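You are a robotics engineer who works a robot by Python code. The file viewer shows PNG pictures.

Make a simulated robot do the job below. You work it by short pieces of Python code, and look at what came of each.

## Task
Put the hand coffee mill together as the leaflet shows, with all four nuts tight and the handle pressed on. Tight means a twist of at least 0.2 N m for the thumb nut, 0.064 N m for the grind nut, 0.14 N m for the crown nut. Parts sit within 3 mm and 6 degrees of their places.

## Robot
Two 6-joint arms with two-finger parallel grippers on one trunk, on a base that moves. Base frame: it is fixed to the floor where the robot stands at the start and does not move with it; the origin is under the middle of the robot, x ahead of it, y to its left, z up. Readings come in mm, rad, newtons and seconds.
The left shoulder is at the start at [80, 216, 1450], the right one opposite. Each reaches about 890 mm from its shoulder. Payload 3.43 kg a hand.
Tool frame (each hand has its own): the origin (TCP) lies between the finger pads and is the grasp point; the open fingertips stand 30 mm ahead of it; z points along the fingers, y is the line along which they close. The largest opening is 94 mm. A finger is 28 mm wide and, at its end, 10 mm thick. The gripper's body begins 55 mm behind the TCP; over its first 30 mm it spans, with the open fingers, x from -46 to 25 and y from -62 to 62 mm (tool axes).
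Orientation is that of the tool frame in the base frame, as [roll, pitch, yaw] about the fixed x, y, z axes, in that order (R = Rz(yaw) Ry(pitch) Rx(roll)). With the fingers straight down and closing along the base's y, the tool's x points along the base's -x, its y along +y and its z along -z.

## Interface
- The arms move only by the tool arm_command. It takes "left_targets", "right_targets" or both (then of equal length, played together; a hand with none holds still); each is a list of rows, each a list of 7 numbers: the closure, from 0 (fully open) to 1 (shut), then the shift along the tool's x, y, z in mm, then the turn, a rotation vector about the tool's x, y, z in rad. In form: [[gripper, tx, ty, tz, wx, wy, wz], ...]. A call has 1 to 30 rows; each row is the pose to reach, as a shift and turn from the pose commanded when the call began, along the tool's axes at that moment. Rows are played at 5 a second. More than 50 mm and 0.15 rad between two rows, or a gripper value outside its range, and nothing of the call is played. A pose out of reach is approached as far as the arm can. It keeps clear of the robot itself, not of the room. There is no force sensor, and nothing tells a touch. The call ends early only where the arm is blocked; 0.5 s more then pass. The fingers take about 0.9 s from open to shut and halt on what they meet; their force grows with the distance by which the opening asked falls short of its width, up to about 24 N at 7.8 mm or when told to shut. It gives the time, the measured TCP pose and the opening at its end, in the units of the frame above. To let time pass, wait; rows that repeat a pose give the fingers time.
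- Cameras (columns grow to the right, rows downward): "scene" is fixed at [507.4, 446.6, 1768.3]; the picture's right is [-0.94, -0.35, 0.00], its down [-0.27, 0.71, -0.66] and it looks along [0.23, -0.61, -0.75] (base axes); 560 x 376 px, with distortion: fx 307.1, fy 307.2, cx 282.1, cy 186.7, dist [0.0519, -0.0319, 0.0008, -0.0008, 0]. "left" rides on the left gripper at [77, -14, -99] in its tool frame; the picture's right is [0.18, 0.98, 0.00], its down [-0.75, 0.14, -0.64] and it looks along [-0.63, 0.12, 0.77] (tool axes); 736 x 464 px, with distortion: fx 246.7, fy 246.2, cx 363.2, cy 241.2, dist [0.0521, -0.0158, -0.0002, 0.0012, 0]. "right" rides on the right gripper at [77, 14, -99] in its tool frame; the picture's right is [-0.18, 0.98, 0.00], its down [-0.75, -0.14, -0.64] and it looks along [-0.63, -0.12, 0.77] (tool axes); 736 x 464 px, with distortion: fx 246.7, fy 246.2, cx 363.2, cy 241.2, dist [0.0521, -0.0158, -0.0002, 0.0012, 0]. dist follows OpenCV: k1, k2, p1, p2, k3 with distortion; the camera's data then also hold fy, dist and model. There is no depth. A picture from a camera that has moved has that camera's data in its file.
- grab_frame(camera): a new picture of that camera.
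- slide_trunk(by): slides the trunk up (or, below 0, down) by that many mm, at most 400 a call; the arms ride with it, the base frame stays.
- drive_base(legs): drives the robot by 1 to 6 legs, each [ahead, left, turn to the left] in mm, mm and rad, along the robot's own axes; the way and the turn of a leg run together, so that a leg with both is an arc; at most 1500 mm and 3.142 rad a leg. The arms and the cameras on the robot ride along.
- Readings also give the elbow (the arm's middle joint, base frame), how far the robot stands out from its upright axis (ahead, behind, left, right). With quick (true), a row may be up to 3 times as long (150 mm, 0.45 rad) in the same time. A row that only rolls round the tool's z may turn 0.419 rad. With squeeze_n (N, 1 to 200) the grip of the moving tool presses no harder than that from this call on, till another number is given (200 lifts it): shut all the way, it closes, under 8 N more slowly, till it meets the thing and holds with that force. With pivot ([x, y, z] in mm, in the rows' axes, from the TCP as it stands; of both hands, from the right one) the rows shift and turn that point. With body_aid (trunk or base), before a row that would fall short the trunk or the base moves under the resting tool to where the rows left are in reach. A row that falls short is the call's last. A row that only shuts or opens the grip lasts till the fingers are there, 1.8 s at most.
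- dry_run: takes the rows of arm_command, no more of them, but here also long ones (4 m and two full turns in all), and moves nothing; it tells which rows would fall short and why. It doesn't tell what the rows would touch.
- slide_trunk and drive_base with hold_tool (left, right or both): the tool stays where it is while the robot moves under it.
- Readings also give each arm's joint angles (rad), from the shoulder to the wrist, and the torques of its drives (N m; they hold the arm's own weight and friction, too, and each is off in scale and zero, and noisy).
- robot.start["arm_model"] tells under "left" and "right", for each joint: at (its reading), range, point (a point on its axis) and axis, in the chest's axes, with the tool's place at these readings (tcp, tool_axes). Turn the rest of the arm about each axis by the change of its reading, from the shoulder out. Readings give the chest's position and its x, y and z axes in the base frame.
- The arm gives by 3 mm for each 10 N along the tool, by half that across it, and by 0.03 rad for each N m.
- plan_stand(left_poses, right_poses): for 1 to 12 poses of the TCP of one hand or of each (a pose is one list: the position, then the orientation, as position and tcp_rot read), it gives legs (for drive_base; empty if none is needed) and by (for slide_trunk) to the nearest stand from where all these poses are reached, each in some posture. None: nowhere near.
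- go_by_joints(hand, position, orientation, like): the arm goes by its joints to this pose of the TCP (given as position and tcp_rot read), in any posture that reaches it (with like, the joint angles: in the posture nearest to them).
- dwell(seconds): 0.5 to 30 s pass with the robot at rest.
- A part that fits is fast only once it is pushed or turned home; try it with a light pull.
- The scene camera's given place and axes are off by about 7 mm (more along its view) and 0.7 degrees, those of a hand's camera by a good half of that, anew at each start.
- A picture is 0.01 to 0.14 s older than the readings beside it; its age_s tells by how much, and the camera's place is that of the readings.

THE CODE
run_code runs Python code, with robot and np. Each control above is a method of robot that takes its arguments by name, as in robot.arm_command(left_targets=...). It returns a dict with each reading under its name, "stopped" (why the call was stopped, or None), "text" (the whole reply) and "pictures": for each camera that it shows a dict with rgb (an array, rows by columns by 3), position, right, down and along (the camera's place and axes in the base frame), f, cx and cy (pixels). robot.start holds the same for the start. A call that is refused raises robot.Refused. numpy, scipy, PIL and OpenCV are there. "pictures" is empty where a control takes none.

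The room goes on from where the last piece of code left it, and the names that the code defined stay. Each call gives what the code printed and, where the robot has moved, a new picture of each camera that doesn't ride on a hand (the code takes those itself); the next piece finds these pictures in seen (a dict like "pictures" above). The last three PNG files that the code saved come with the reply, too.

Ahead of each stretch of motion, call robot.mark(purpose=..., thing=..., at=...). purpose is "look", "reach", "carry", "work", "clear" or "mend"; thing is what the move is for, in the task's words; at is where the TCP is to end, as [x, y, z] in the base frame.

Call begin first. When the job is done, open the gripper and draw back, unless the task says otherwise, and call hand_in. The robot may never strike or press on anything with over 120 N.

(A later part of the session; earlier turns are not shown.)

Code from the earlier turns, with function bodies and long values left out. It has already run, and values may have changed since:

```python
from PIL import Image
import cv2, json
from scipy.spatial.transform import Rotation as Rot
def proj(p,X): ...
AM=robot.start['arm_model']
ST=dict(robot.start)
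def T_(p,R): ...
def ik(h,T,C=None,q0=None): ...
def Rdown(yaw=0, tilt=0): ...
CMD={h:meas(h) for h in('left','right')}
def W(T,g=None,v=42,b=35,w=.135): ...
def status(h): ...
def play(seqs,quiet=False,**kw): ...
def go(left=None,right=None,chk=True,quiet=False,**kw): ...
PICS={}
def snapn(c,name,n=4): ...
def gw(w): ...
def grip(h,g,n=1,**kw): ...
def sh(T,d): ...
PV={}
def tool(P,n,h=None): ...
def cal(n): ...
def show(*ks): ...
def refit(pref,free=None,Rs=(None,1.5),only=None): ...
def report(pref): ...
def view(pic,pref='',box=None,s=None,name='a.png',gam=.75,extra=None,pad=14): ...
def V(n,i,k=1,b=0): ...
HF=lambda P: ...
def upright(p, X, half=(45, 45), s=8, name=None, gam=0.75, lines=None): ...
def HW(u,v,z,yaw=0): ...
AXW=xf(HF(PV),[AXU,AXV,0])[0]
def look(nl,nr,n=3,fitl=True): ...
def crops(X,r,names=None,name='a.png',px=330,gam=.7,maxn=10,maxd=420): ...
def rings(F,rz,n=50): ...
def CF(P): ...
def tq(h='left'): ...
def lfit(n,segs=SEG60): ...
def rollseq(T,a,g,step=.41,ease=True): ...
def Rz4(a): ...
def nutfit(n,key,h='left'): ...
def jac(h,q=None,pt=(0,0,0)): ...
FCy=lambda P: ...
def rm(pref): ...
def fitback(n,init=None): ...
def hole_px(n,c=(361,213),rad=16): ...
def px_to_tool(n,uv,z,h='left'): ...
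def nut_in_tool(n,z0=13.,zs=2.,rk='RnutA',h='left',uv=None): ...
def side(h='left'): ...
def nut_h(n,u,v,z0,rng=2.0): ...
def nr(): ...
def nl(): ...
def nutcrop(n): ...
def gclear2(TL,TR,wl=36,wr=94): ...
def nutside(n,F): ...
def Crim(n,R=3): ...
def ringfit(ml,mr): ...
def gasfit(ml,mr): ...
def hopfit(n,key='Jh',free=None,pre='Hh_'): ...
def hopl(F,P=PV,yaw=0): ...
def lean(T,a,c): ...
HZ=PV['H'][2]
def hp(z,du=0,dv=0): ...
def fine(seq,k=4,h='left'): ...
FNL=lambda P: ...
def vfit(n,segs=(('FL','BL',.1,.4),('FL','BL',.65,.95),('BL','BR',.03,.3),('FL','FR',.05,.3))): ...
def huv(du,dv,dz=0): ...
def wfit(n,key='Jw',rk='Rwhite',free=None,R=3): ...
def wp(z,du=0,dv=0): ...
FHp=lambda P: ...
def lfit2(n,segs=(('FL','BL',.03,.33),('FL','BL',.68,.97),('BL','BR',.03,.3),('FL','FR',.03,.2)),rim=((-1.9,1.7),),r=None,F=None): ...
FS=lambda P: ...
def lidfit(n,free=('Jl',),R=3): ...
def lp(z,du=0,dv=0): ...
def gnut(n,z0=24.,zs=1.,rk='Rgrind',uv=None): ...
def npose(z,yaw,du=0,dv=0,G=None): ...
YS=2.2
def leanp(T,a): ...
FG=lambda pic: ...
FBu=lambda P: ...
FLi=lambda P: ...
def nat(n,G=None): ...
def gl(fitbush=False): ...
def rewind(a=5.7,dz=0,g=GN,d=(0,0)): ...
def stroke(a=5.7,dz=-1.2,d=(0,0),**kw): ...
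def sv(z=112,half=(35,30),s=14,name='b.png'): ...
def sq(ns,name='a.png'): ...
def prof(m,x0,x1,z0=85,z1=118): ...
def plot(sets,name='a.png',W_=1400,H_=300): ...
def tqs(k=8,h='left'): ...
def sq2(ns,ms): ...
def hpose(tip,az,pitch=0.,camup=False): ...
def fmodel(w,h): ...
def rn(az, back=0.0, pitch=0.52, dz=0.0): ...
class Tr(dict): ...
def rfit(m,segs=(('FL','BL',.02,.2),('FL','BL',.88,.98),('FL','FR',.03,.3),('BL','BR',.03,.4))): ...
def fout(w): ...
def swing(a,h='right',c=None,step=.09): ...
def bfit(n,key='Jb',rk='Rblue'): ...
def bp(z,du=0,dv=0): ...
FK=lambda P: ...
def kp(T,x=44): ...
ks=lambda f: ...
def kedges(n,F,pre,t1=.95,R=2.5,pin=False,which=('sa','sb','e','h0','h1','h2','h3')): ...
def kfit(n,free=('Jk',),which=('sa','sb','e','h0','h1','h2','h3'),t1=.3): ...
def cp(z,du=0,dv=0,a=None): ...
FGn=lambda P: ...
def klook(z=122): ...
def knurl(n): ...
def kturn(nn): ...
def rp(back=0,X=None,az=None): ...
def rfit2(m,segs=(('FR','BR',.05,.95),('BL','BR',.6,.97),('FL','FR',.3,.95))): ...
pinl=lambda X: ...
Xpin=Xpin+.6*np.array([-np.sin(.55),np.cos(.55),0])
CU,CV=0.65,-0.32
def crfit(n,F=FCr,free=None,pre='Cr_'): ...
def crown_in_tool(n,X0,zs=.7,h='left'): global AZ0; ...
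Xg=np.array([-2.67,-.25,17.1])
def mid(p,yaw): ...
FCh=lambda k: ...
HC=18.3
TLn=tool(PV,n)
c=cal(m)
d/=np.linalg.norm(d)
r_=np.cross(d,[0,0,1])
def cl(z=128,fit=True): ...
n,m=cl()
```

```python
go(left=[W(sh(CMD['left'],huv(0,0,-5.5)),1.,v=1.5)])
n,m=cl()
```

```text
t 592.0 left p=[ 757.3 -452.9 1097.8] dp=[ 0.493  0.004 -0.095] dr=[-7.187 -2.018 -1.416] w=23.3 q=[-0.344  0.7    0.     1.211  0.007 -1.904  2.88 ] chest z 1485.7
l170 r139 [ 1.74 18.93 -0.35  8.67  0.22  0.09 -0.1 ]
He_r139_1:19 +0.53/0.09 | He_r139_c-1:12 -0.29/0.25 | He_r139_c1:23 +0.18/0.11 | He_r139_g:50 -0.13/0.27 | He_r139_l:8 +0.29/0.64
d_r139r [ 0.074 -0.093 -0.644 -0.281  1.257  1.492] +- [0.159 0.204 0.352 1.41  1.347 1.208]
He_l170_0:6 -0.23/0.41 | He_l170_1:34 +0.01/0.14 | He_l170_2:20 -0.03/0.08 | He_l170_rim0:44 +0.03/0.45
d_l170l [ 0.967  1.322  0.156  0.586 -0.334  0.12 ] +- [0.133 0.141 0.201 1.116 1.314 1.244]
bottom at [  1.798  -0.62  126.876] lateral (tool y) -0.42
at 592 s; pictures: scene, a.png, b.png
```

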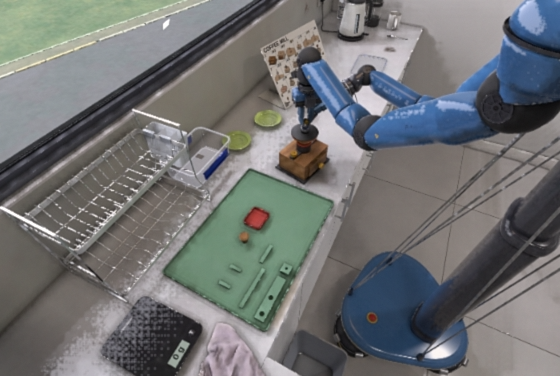

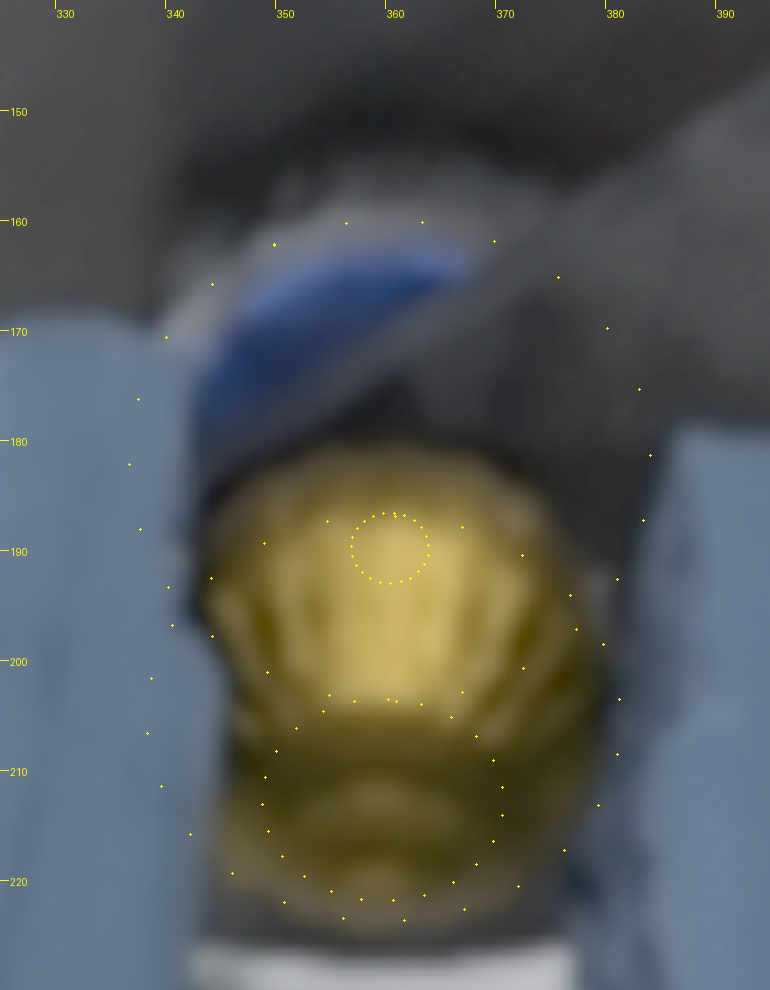

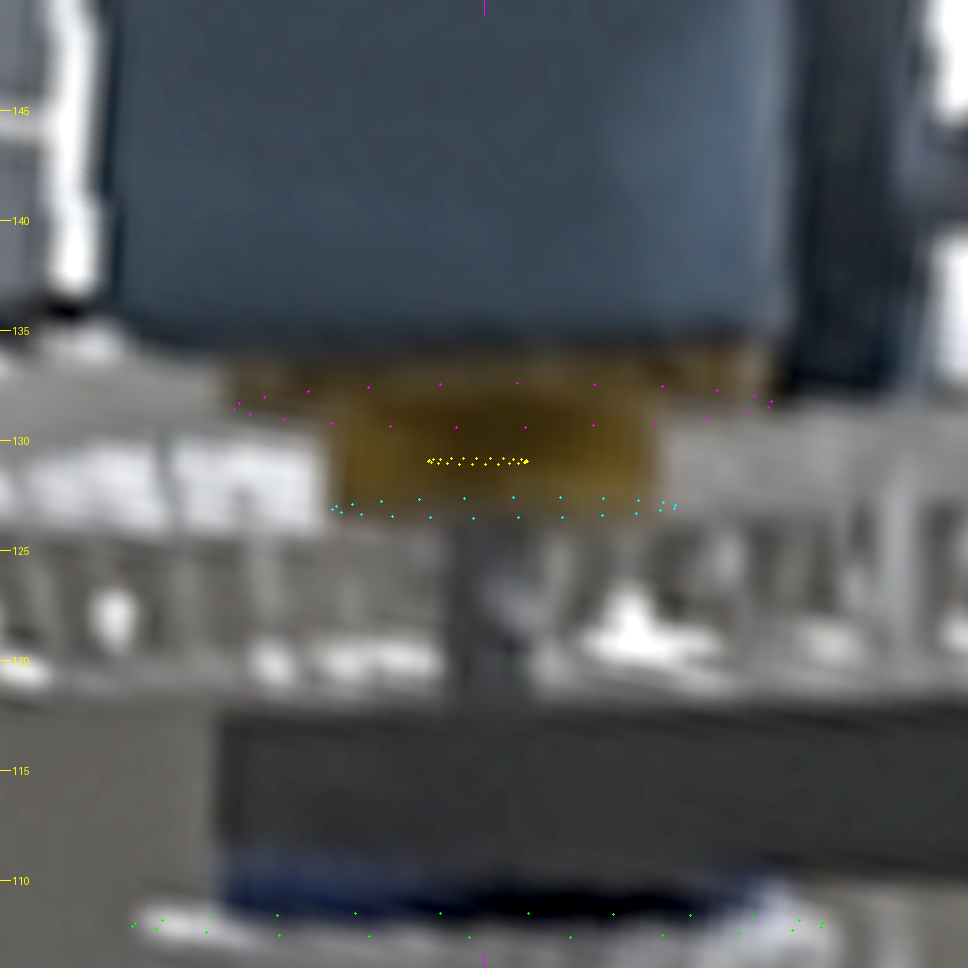

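```python
go(left=[W(sh(CMD['left'],huv(-.35,0,-7)),1.,v=2)])
n,m=cl()
```

```text
t 593.1 left p=[ 756.2 -451.6 1093.5] dp=[-0.275  1.192  2.605] dr=[-10.934   1.449  -3.438] w=23.2 q=[-0.344  0.693  0.     1.206  0.009 -1.892  2.88 ] chest z 1485.3
l171 r140 [ 2.49 15.71 -0.15  6.3  -0.16  0.15 -0.08]
He_r140_1:19 +0.75/0.08 | He_r140_c-1:12 -0.16/0.17 | He_r140_c1:23 +0.13/0.10 | He_r140_g:50 -0.13/0.27 | He_r140_l:4 +0.74/0.72
d_r140r [ 0.166 -0.058 -0.668 -0.203  1.281  1.131] +- [0.164 0.204 0.355 1.411 1.38  1.249]
He_l171_0:4 -0.04/0.61 | He_l171_1:34 -0.09/0.12 | He_l171_2:21 -0.06/0.05 | He_l171_rim0:43 +0.06/0.41
d_l171l [ 1.757  0.872  0.141  1.406 -0.607 -0.802] +- [0.127 0.135 0.192 1.12  1.308 1.265]
bottom at [  1.078  -0.372 122.234] lateral (tool y) -0.21
at 593 s; pictures: scene, a.png, b.png
```

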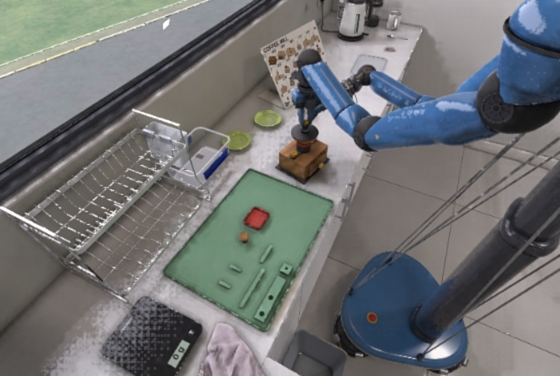

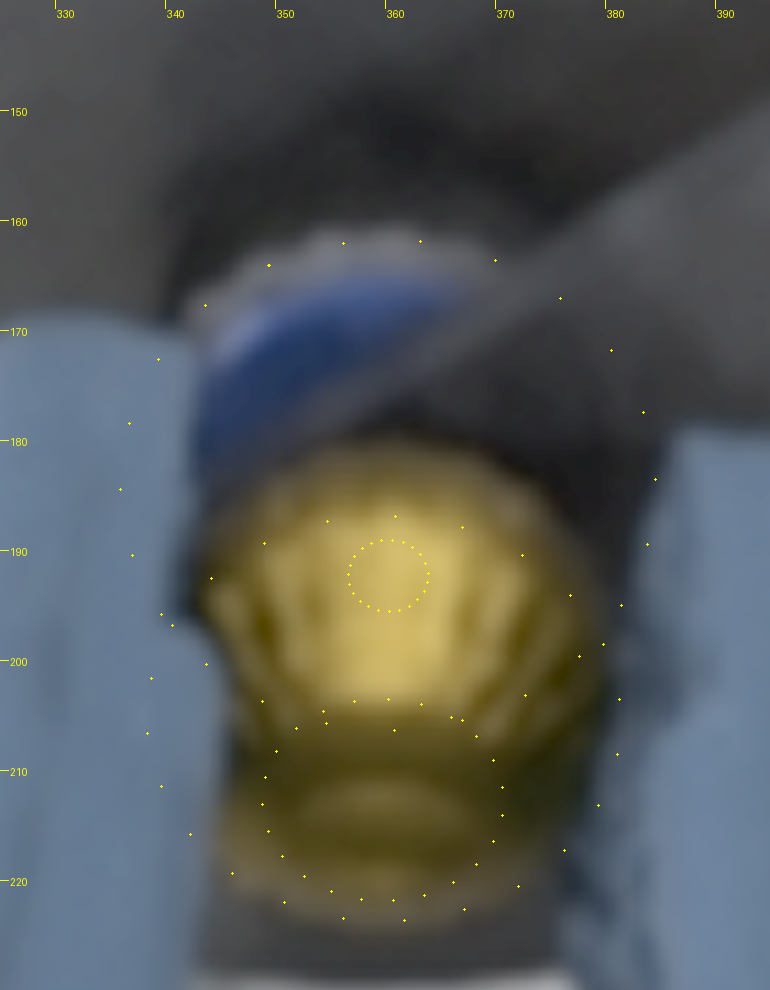

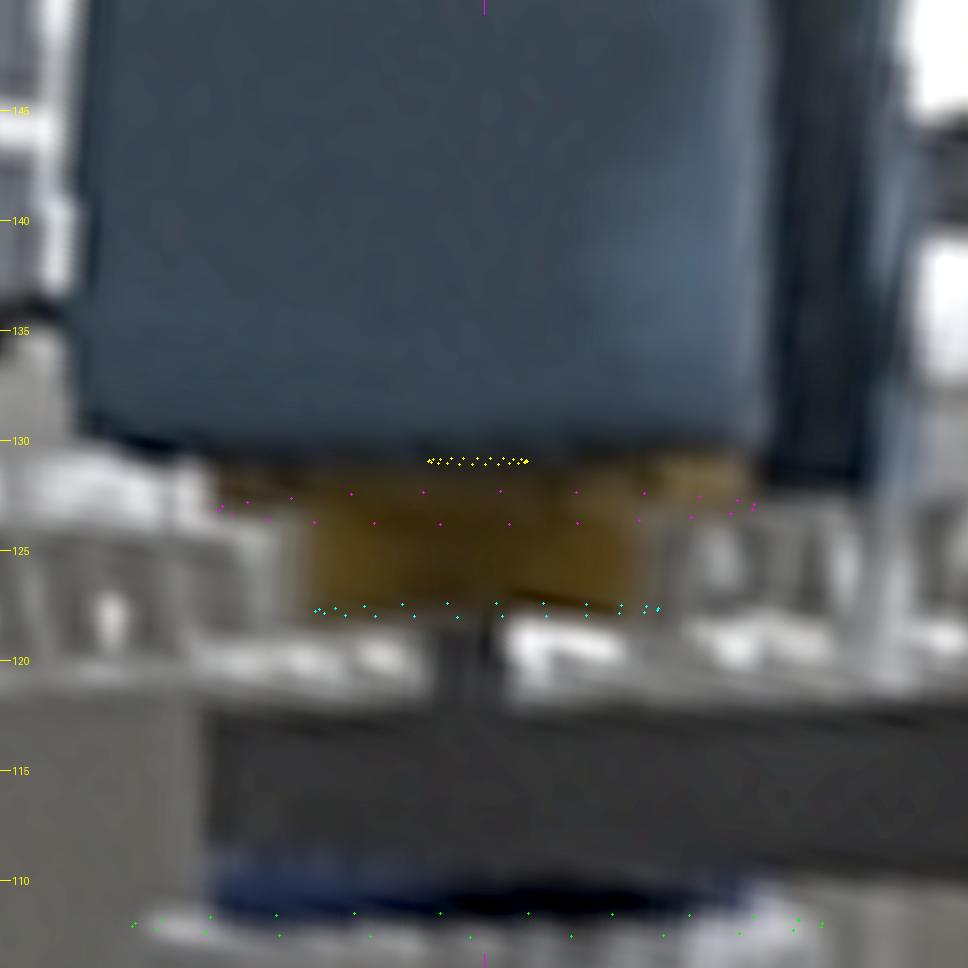

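```python
robot.mark(purpose='work',thing='crown nut (screw on and tighten)',at=list(map(float,CMD['left'][:3,3]+[0,0,-3])))
T=sh(CMD['left'],huv(.1,.5,-.3))
play({'left':[(T,1.)]+rollseq(T,5.7,1.)});print(tq(),status('right'))
def rl(z=124):
    m=nr();snapn('right',m,4);tool(PV,m);rfit2(m)
    upright(cal(m),[AXW[0],AXW[1],HZ+z],(22,18),22,'b.png',lines=rings(lambda P:HW(CU,CV,0),((7.8,117),(15.7,108)),24));return m
m=rl();print(m)
```

```text
t 596.8 left p=[ 755.9 -451.9 1090. ] dp=[-0.83   0.45  -0.595] dr=[-0.341  6.527  5.415] w=22.2 q=[-0.344  0.698  0.     1.192  0.003 -1.894 -2.815] chest z 1485.2
[ 1.67 15.86 -0.38  7.28  0.25  0.34 -0.07] right p=[ 726.3 -546.5 1081.5] dp=[-1.169 -1.413  0.124] dr=[ 1.68   2.723 -0.476] w=6.9 q=[ 0.063  0.291  0.     1.445  1.068 -1.281 -1.239]
He_r141_1:19 +0.73/0.08 | He_r141_c-1:12 -0.02/0.28 | He_r141_c1:23 +0.11/0.07 | He_r141_g:50 -0.13/0.28 | He_r141_l:9 +0.50/0.81
d_r141r [ 0.294  0.831 -0.492 -0.9    1.27   1.616] +- [0.16  0.204 0.349 1.411 1.352 1.237]
r141
at 597 s; pictures: scene, b.png
```

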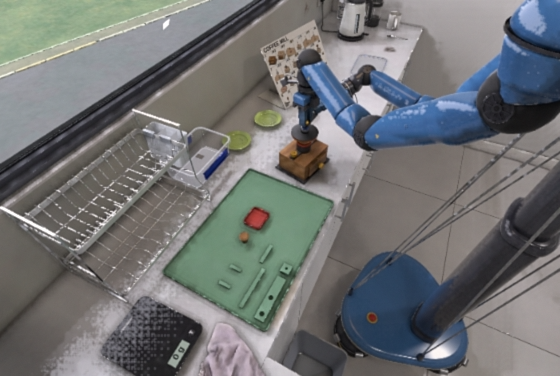

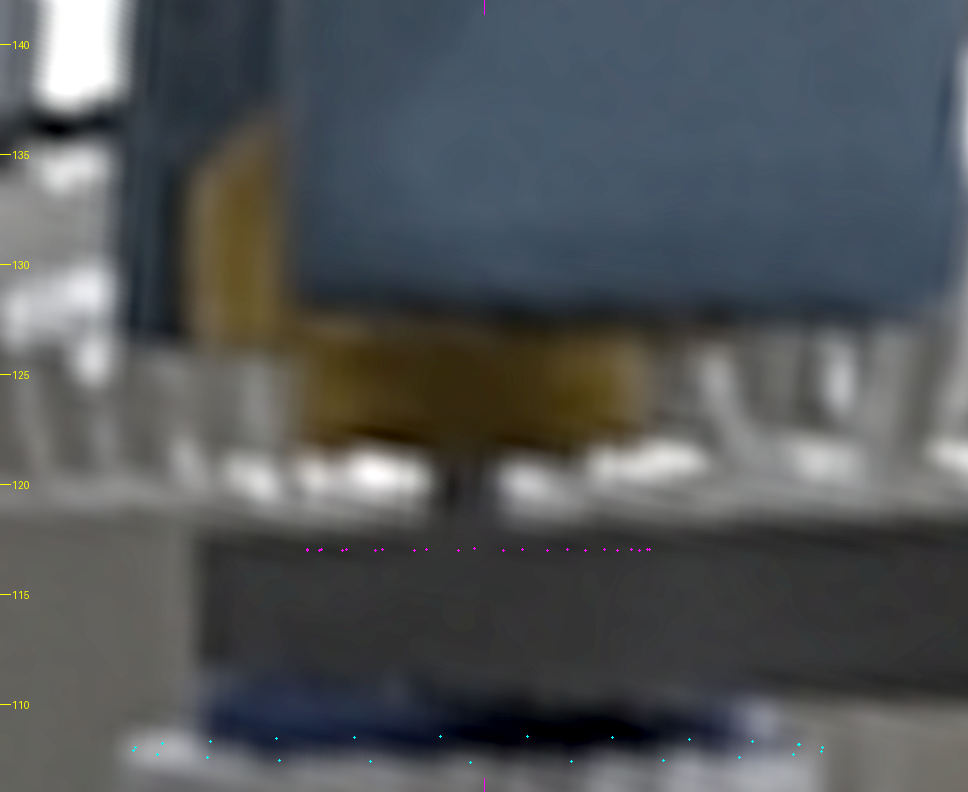

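```python
g35=gw(35)
rewind(5.7,0,g35)
n=nl();snapn('left',n,4);tool(PV,n)
view(n,'none',box=(315,160,405,250),extra=rings(FCh(n),((12.2,-6.7),(6,0)),24),name='a.png',gam=.6,s=10)
m=rl();print(n,m)
```

```text
t 601.2 left p=[ 756.2 -452.7 1088.6] dp=[-0.53  -0.35  -1.995] dr=[-0.938  1.287  1.593] w=35.5 q=[-0.346  0.695  0.     1.194  0.002 -1.888  2.885] chest z 1485.2
He_r142_1:19 +0.60/0.07 | He_r142_c-1:12 -0.20/0.18 | He_r142_c1:23 +0.19/0.12 | He_r142_g:50 -0.14/0.28 | He_r142_l:12 +0.92/0.65
d_r142r [ 0.065 -0.631 -0.795  0.007  1.518  1.489] +- [0.157 0.204 0.344 1.411 1.335 1.219]
l172 r142
at 601 s; pictures: scene, a.png, b.png
```

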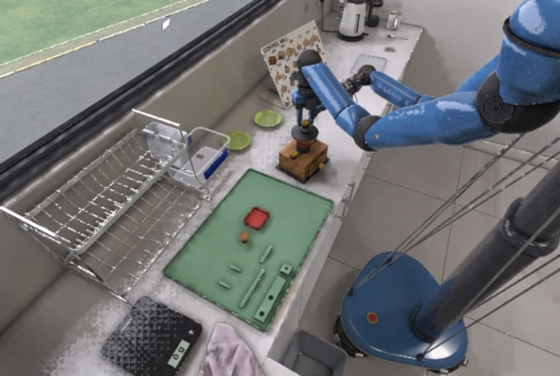

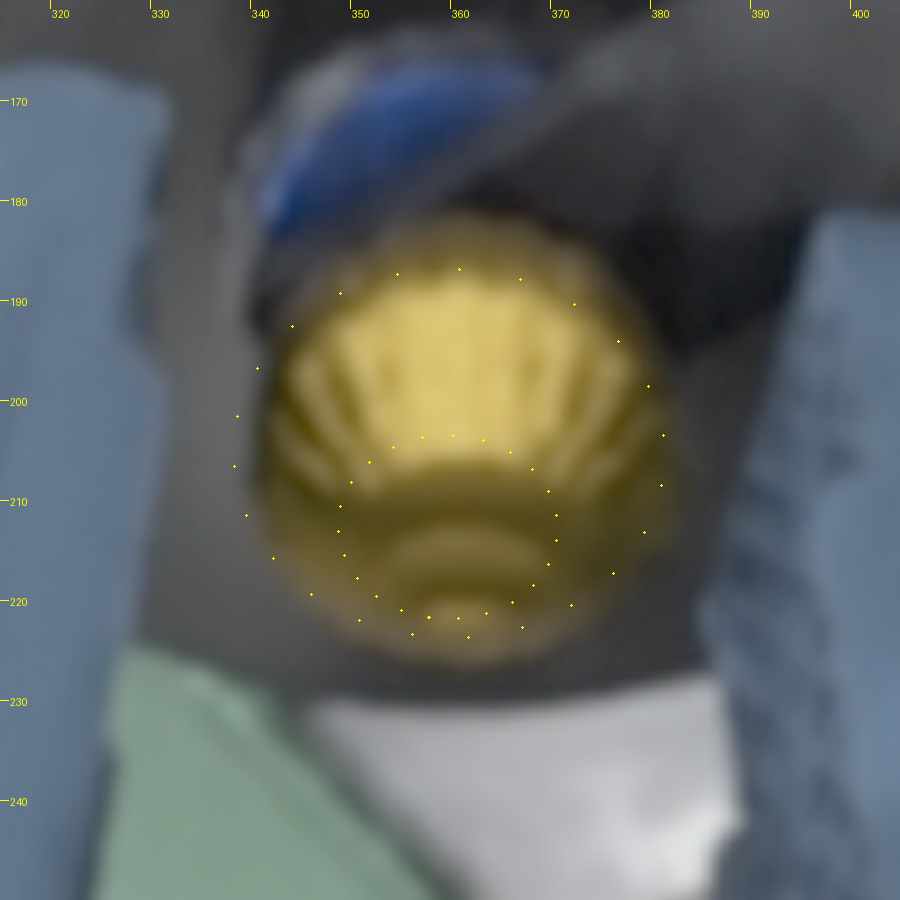

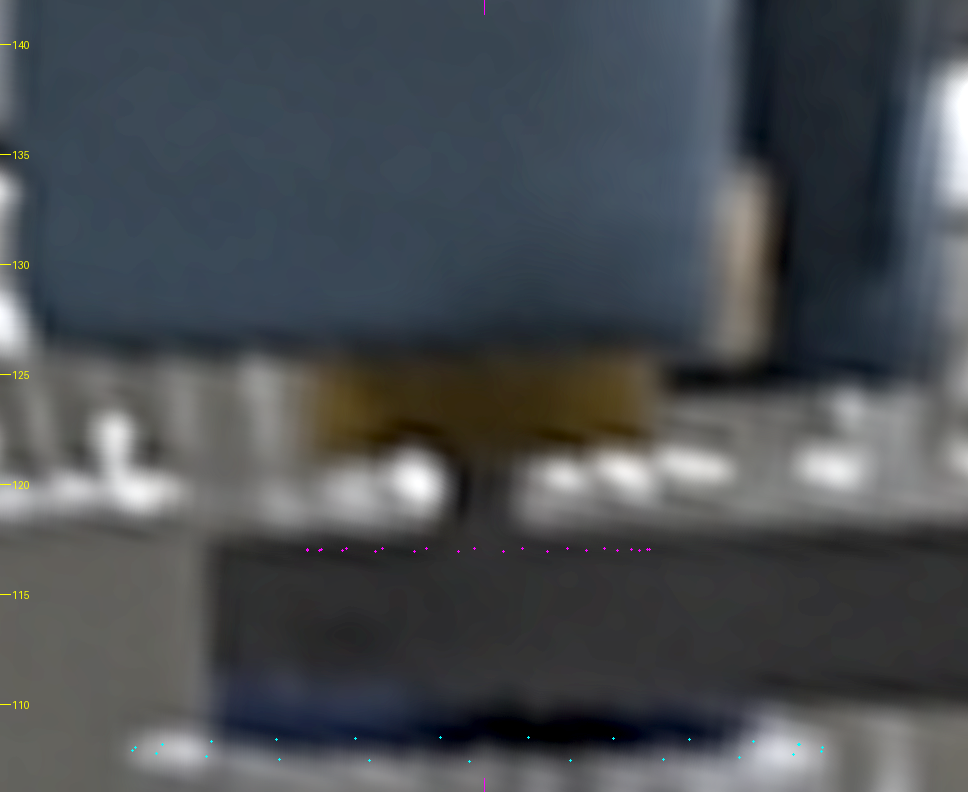

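```python
stroke(5.7,-.3);rewind(5.7,0,g35);stroke(5.7,-.8)
m=rl();print(m,status('right'))
```

```text
t 605.8 left p=[ 756.2 -452.7 1090. ] dp=[-0.53  -0.35  -0.295] dr=[-1.259 -1.663 -2.593] w=22.6 q=[-0.346  0.693  0.     1.196  0.    -1.885 -2.822] chest z 1485.2
q7 torque -0.08 [ 1.26 18.84 -0.6   8.57  0.3   0.82 -0.08]
t 610.3 left p=[ 756.1 -453.3 1090.2] dp=[-0.63  -0.95  -0.095] dr=[-4.54   1.14  -0.413] w=35.8 q=[-0.347  0.691  0.     1.199  0.003 -1.888  2.885] chest z 1485.2
t 614.6 left p=[ 755.8 -452.1 1089.6] dp=[-0.93   0.25   0.105] dr=[ 0.2   -1.145 -6.592] w=22.3 q=[-0.347  0.693  0.     1.194  0.    -1.887 -2.824] chest z 1485.2
q7 torque -0.11 [ 1.05 18.71 -0.68  8.52  0.43  1.03 -0.11]
He_r143_1:22 -0.66/0.05 | He_r143_c-1:14 -0.18/0.25 | He_r143_c1:23 +0.03/0.12 | He_r143_g:4 -1.24/0.25 | He_r143_l:50 +0.09/0.21
d_r143r [ 0.776  0.276 -0.234  0.167 -1.07  -2.578] +- [0.145 0.183 0.34  1.379 1.317 1.053]
r143 right p=[ 725.8 -546.  1080.7] dp=[-1.669 -0.913 -0.676] dr=[ 1.983  3.    -5.563] w=6.9 q=[ 0.065  0.29   0.     1.447  1.068 -1.281 -1.239]
at 615 s; pictures: scene, b.png
```

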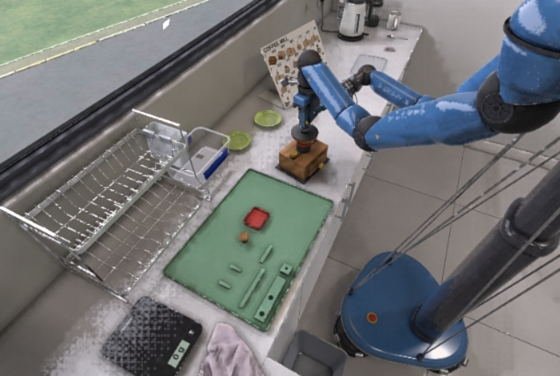

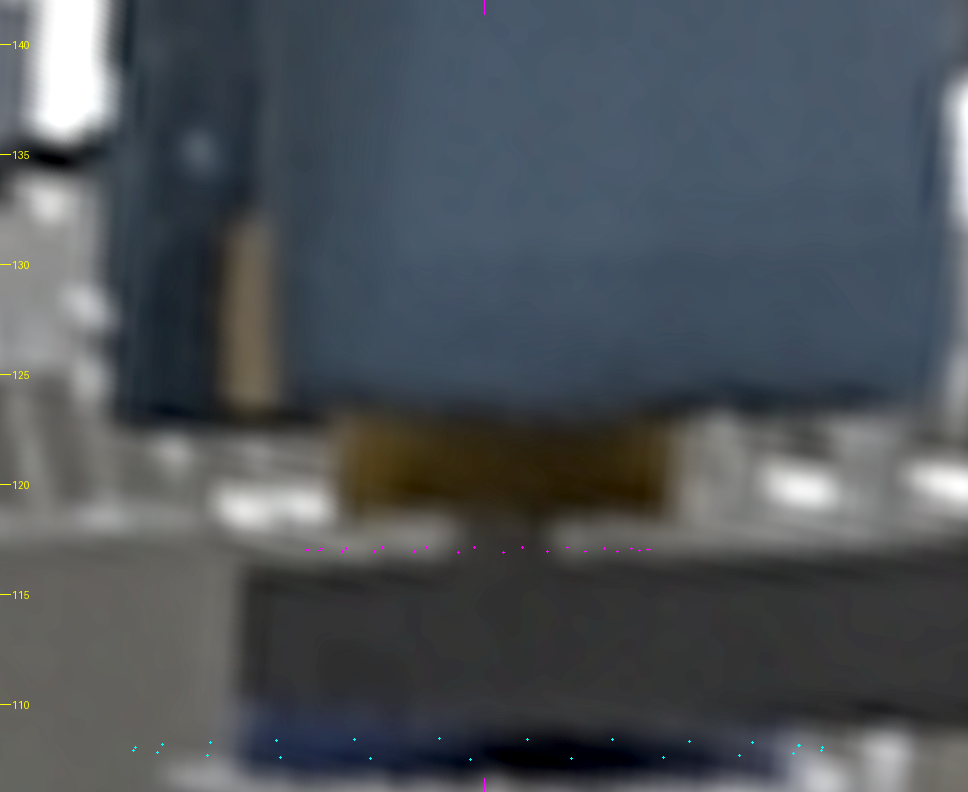

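```python
rewind(5.7,0,g35);stroke(5.7,-.9)
def rl2(z=118):
    m=nr();snapn('right',m,6);tool(PV,m);p=PICS[m]
    # fixed picture-to-mill geometry: the right hand holds the crank, so reuse the fit of r142
    q=dict(cal('r142'));q['rgb']=p['rgb']
    upright(q,[AXW[0],AXW[1],HZ+z],(22,14),24,'b.png',gam=1.);return m,q
m,q=rl2();print(m,status('right'))
def gapprof(q,xs=(-6.5,-5.5,-4.5,4.5,5.5,6.5)):
    o=np.array(q['position']);O=np.array([AXW[0],AXW[1],HZ]);d=O-o;d[2]=0;d/=np.linalg.norm(d);r=np.cross(d,[0,0,1.])
    zs=np.arange(112,126,.25);out=[]
    for x in xs:
        uv=proj(q,O+x*r+zs[:,None]*[0,0,1.]);out.append(cv2.remap(q['rgb'].astype(np.float32),uv[:,0].astype(np.float32)[None],uv[:,1].astype(np.float32)[None],cv2.INTER_CUBIC)[0])
    return zs,np.array(out)
for k in ['r141','r142','r143',m]:
    qq=dict(cal('r142'));qq['rgb']=PICS[k]['rgb'];zs,o=gapprof(qq);print(k,np.round(o[3:,8:44:2,2].mean(0)))
```

```text
t 618.9 left p=[ 757.3 -450.8 1087.6] dp=[ 0.57   1.55  -1.895] dr=[-1.526  2.096  0.593] w=35.4 q=[-0.344  0.693  0.     1.194  0.005 -1.885  2.882] chest z 1485.2
t 623.2 left p=[ 757.2 -451.  1087.9] dp=[ 0.47   1.35  -0.695] dr=[-2.649  3.145 -8.589] w=22.4 q=[-0.344  0.695  0.     1.187  0.003 -1.883 -2.826] chest z 1485.2
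q7 torque -0.15 [ 2.06 18.39 -0.61  9.03  0.25  0.49 -0.15]
r144 right p=[ 726.  -545.7 1080.6] dp=[-1.469 -0.613 -0.776] dr=[ 1.983  3.    -5.563] w=6.9 q=[ 0.065  0.29   0.     1.447  1.068 -1.279 -1.239]
r141 [ 33.  33.  33.  33.  33.  31.  31.  38.  57.  80.  98. 112. 119. 116.  87.  51.  28.  19.]
r142 [ 31.  31.  31.  31.  32.  31.  31.  37.  54.  74.  92. 117. 145. 163. 134.  78.  36.  19.]
r143 [31. 31. 31. 31. 31. 30. 30. 36. 49. 60. 59. 42. 21.  9.  5.  5.  6.  7.]
r144 [33. 33. 33. 33. 33. 33. 34. 35. 34. 27. 18. 10.  6.  6.  6.  8. 11. 18.]
at 623 s; pictures: scene, b.png
```

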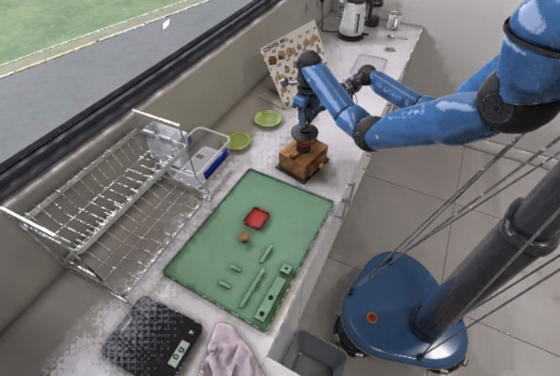

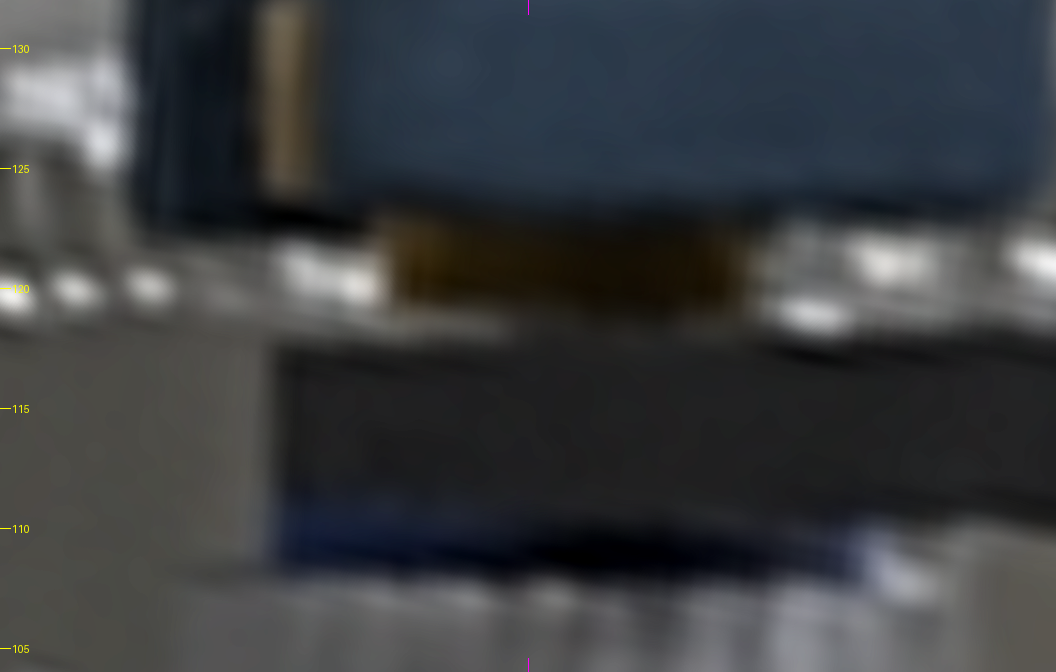

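```python
rewind(5.7,0,g35)
grip('left',1.,quiet=True)
T=sh(CMD['left'],huv(0,0,-.8));done=0
def part(a,pre=[]):
    global done
    T0=pre[-1][0] if pre else CMD['left']
    play({'left':pre+rollseq(T0,a,1.,ease=a>1.3)},quiet=True);done+=a
    t=tq()[-1];print(round(done,2),'q7',ST['left_joint angles'][-1],'tq',t,'w',ST['left_width'],'z',ST['left_position'][2],'right q1,q5',tq('right')[[0,4]]);return t
t=part(2.3,[(T,1.)])
while t>-.2 and done<5.6:
    t=part(min(1.14,5.7-done))
m,q=rl2();print(m,status('left'));print(status('right'))
```

```text
t 627.3 left p=[ 756.9 -451.8 1087.4] dp=[ 0.17   0.55  -1.195] dr=[-7.921  2.393 -1.424] w=35.2 q=[-0.344  0.693  0.     1.192  0.005 -1.883  2.88 ] chest z 1485.2
2.3 q7 0.574 tq -0.2 w 23.5 z 1087.1 right q1,q5 [-0.62  1.36]
r145 left p=[ 756.5 -451.3 1087.1] dp=[-0.23   1.05  -0.695] dr=[-2.476  1.262 -6.591] w=23.5 q=[-0.344  0.693  0.     1.19   0.003 -1.883  0.574]
right p=[ 726.  -545.5 1080.6] dp=[-1.469 -0.413 -0.776] dr=[ 2.374  1.996 -3.474] w=6.9 q=[ 0.065  0.29   0.     1.447  1.068 -1.281 -1.239]
at 630 s; pictures: scene, b.png
```

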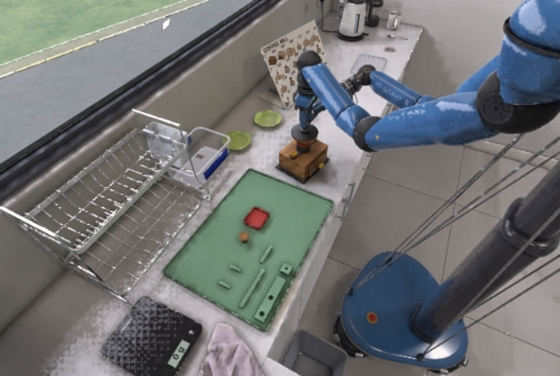

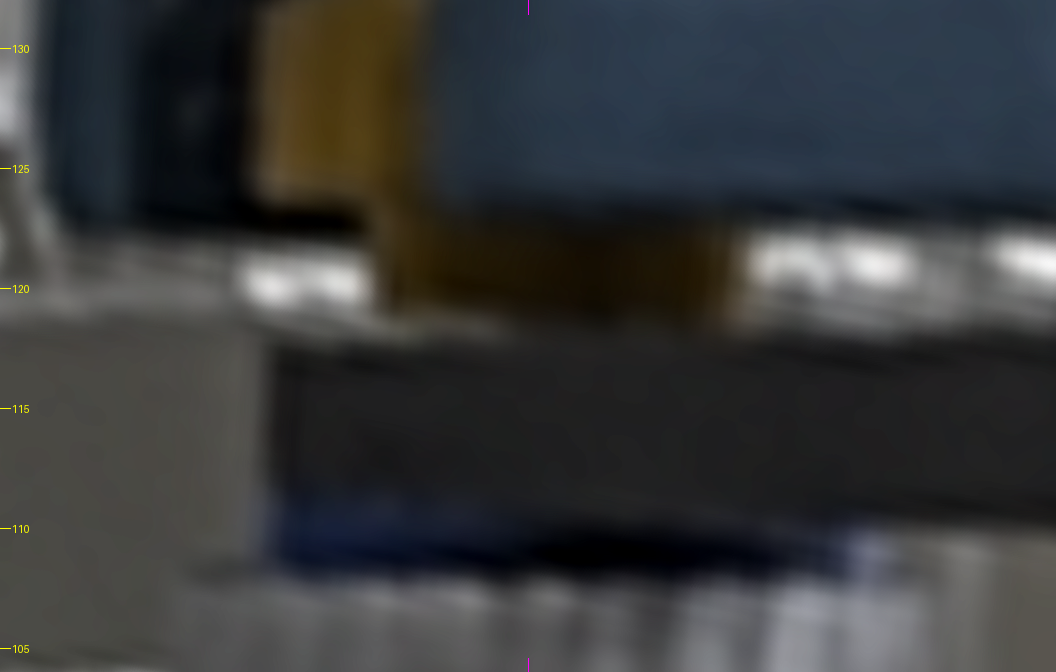

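```python
L=tqs(5)
```

```text
q7 [-0.09 -0.16 -0.13 -0.1  -0.1 ] mean -0.116 +- 0.012
at 633 s; pictures: scene
```

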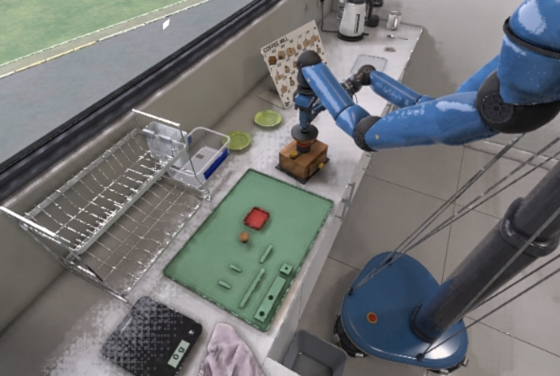

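```python
t=0
while t>-.22 and done<5.6:
    t=part(min(1.14,5.7-done))
m,q=rl2();print(m,status('left'));print(status('right'))
```

```text
3.44 q7 -0.555 tq -0.35 w 22.6 z 1086.9 right q1,q5 [-0.47  1.31]
r146 left p=[ 756.4 -451.5 1086.9] dp=[-0.33   0.85  -0.895] dr=[-6.845  1.434  4.397] w=22.6 q=[-0.344  0.691  0.     1.194  0.007 -1.881 -0.555]
right p=[ 725.4 -546.5 1081.7] dp=[-2.069 -1.413  0.324] dr=[ 2.776  5.134 -3.001] w=6.9 q=[ 0.065  0.29   0.     1.447  1.068 -1.283 -1.237]
at 634 s; pictures: scene, b.png
```

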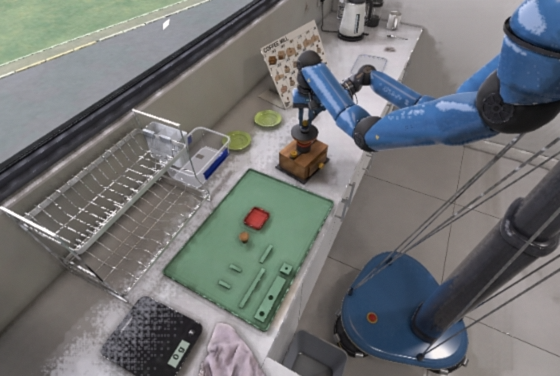

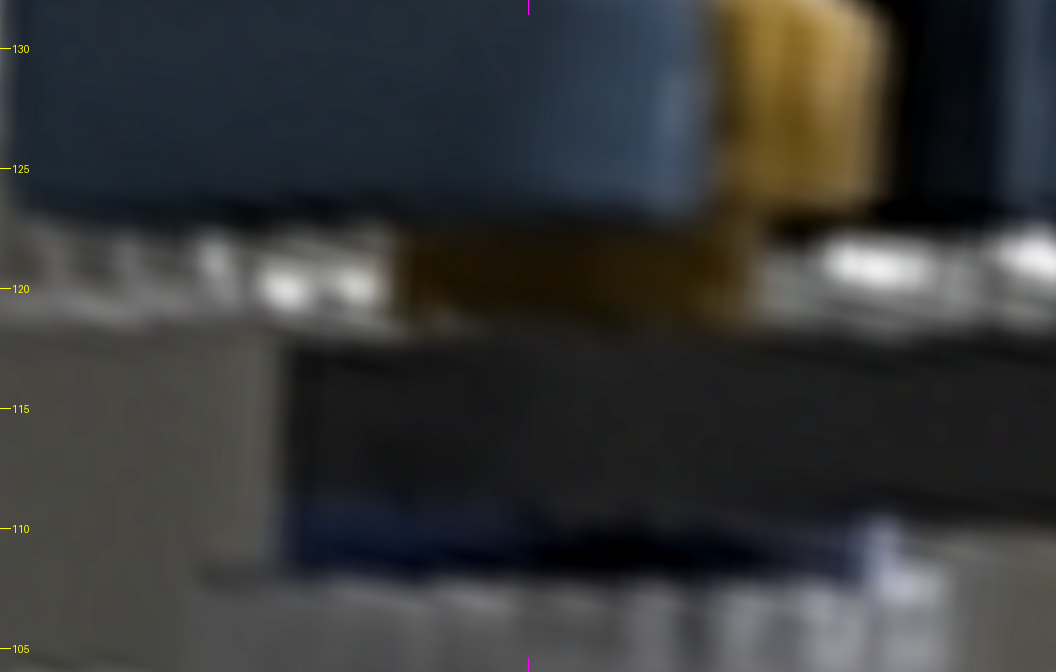

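```python
L=tqs(6)
```

```text
q7 [-0.29 -0.22 -0.33 -0.31 -0.29 -0.26] mean -0.283 +- 0.014
at 637 s; pictures: scene
```

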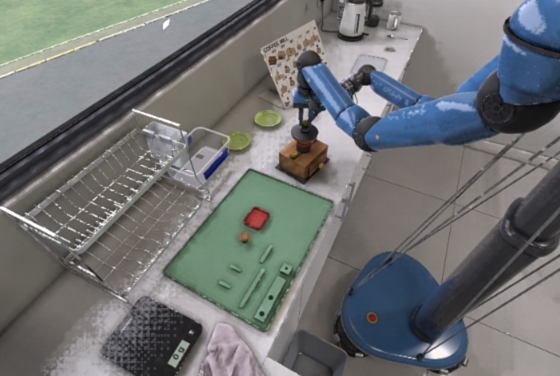

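```python
T0=CMD['left'].copy()
play({'left':[(T0@Rz4(a),1.) for a in (.12,.3,.4)]});done+=.4
L=tqs(6);print(status('right'))
m,q=rl2()
```

```text
t 637.8 left p=[ 756.5 -451.3 1086.7] dp=[-0.23   1.05  -1.095] dr=[-4.233 -3.315  3.415] w=23.3 q=[-0.344  0.689  0.     1.196  0.    -1.88  -0.956] chest z 1485.2
q7 [-0.37 -0.28 -0.33 -0.38 -0.39 -0.38] mean -0.355 +- 0.016
right p=[ 725.1 -546.5 1082. ] dp=[-2.369 -1.413  0.624] dr=[-1.021  0.118  0.139] w=6.9 q=[ 0.065  0.29   0.     1.449  1.068 -1.285 -1.243]
at 641 s; pictures: scene, b.png
```

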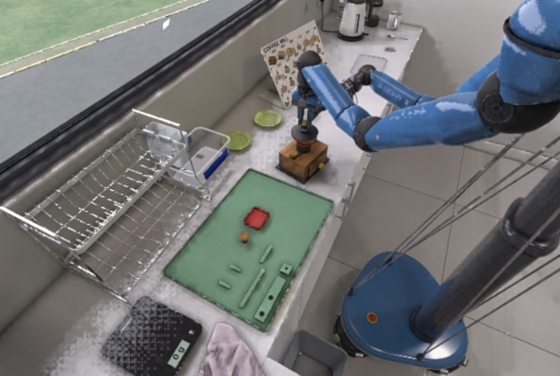

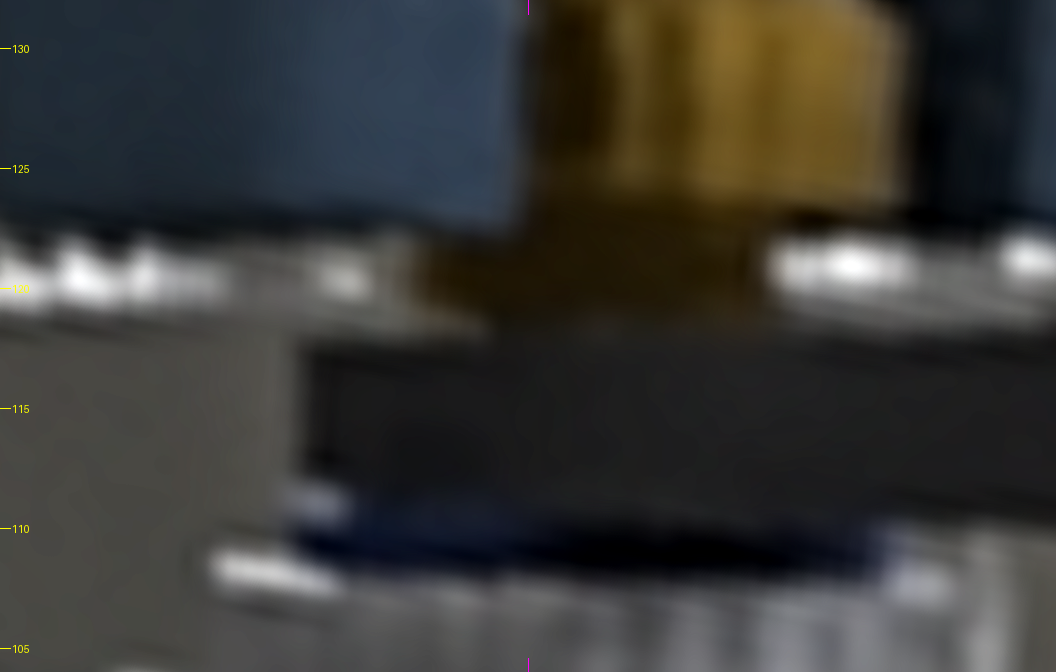

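```python
Xh=PV['Phandle'].copy();print(PV['Rhandle'])
crops(Xh+[0,0,-15],27,px=300,maxn=15)
def apose(X,az,side=1,tipover=10.,gap=0.):
    # right hand level, closing axis vertical, upper finger's outer face at X's height
    z=np.array([np.cos(az),np.sin(az),0.]);x=side*np.array([-np.sin(az),np.cos(az),0.]);y=np.cross(z,x)
    return T_(np.array(X,float)+(tipover-30)*z-[0,0,10+gap],np.c_[x,y,z])
Xu=np.array([Xpin[0],Xpin[1],HZ+110.8])
for az in (-.33,0,.3,.62):
    for side in (1,-1):
        q,e=ik('right',apose(Xu,az,side));print(az,side,np.round(q,2),round(e,1))
print(np.array(AM['right']['range']))
```

```text
[ 9. 14.]
-0.33 1 [-0.45  0.01  0.    1.39  1.24  0.47  0.36] 0.0
-0.33 -1 [-0.45  0.01  0.    1.39  1.24  0.47 -2.78] 0.0
0 1 [-0.24 -0.02  0.    1.44  2.59 -0.19 -1.03] 0.0
0 -1 [-0.24 -0.02  0.    1.44 -0.55  0.18 -1.03] 0.0
0.3 1 [-0.06  0.04  0.    1.36  1.82 -0.6  -0.3 ] 0.0
0.3 -1 [-0.07  0.01  0.    1.53  1.43 -0.55 -3.  ] 38.2
0.62 1 [ 0.07  0.2   0.    1.17  1.69 -1.04 -0.24] 0.0
0.62 -1 [ 0.06  0.13  0.    1.42  1.44 -0.99 -3.  ] 53.0
[[-1.867  1.867]
 [-1.152  2.164]
 [ 0.     0.   ]
 [ 0.035  2.566]
 [-2.862  2.862]
 [-2.007  2.007]
 [-3.002  3.002]]
at 641 s; pictures: a.png
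```

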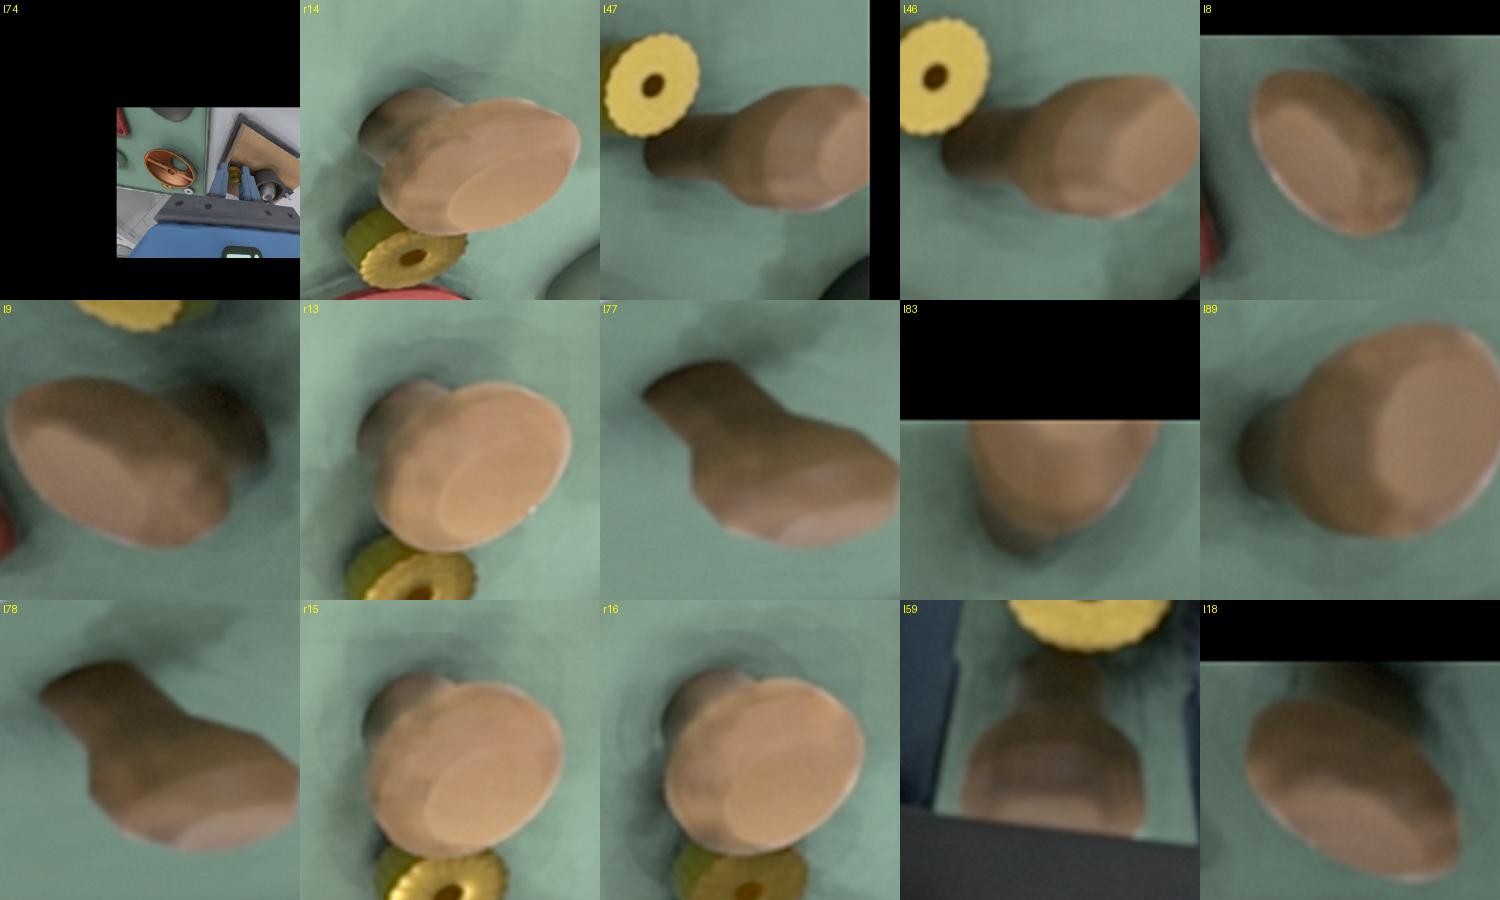

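```python
I=Image.new('RGB',(1500,1200))
ks=['l77','l78','r14','l46','l9','r13','l8','l18','l59','r15']
for i,k in enumerate(ks):
    c=cal(k);d=Xh+[0,0,-15]-c['position'];print(k,round(np.linalg.norm(d)),round(float(np.arcsin(-d[2]/np.linalg.norm(d))),2),round(float(np.arctan2(d[1],d[0])),2))
    I.paste(upright(c,Xh+[0,0,-14],(21.4,42),7),(300*(i%5),600*(i//5)))
I.save('a.png')
```

```text
l77 296 0.39 0.51
l78 297 0.39 0.5
r14 170 0.77 -2.63
l46 250 0.68 0.19
l9 235 0.79 -1.18
r13 219 0.92 -2.58
l8 272 1.03 -1.36
l18 320 0.82 -0.69
l59 154 0.79 -0.14
r15 199 0.97 -2.84
at 641 s; pictures: a.png
```

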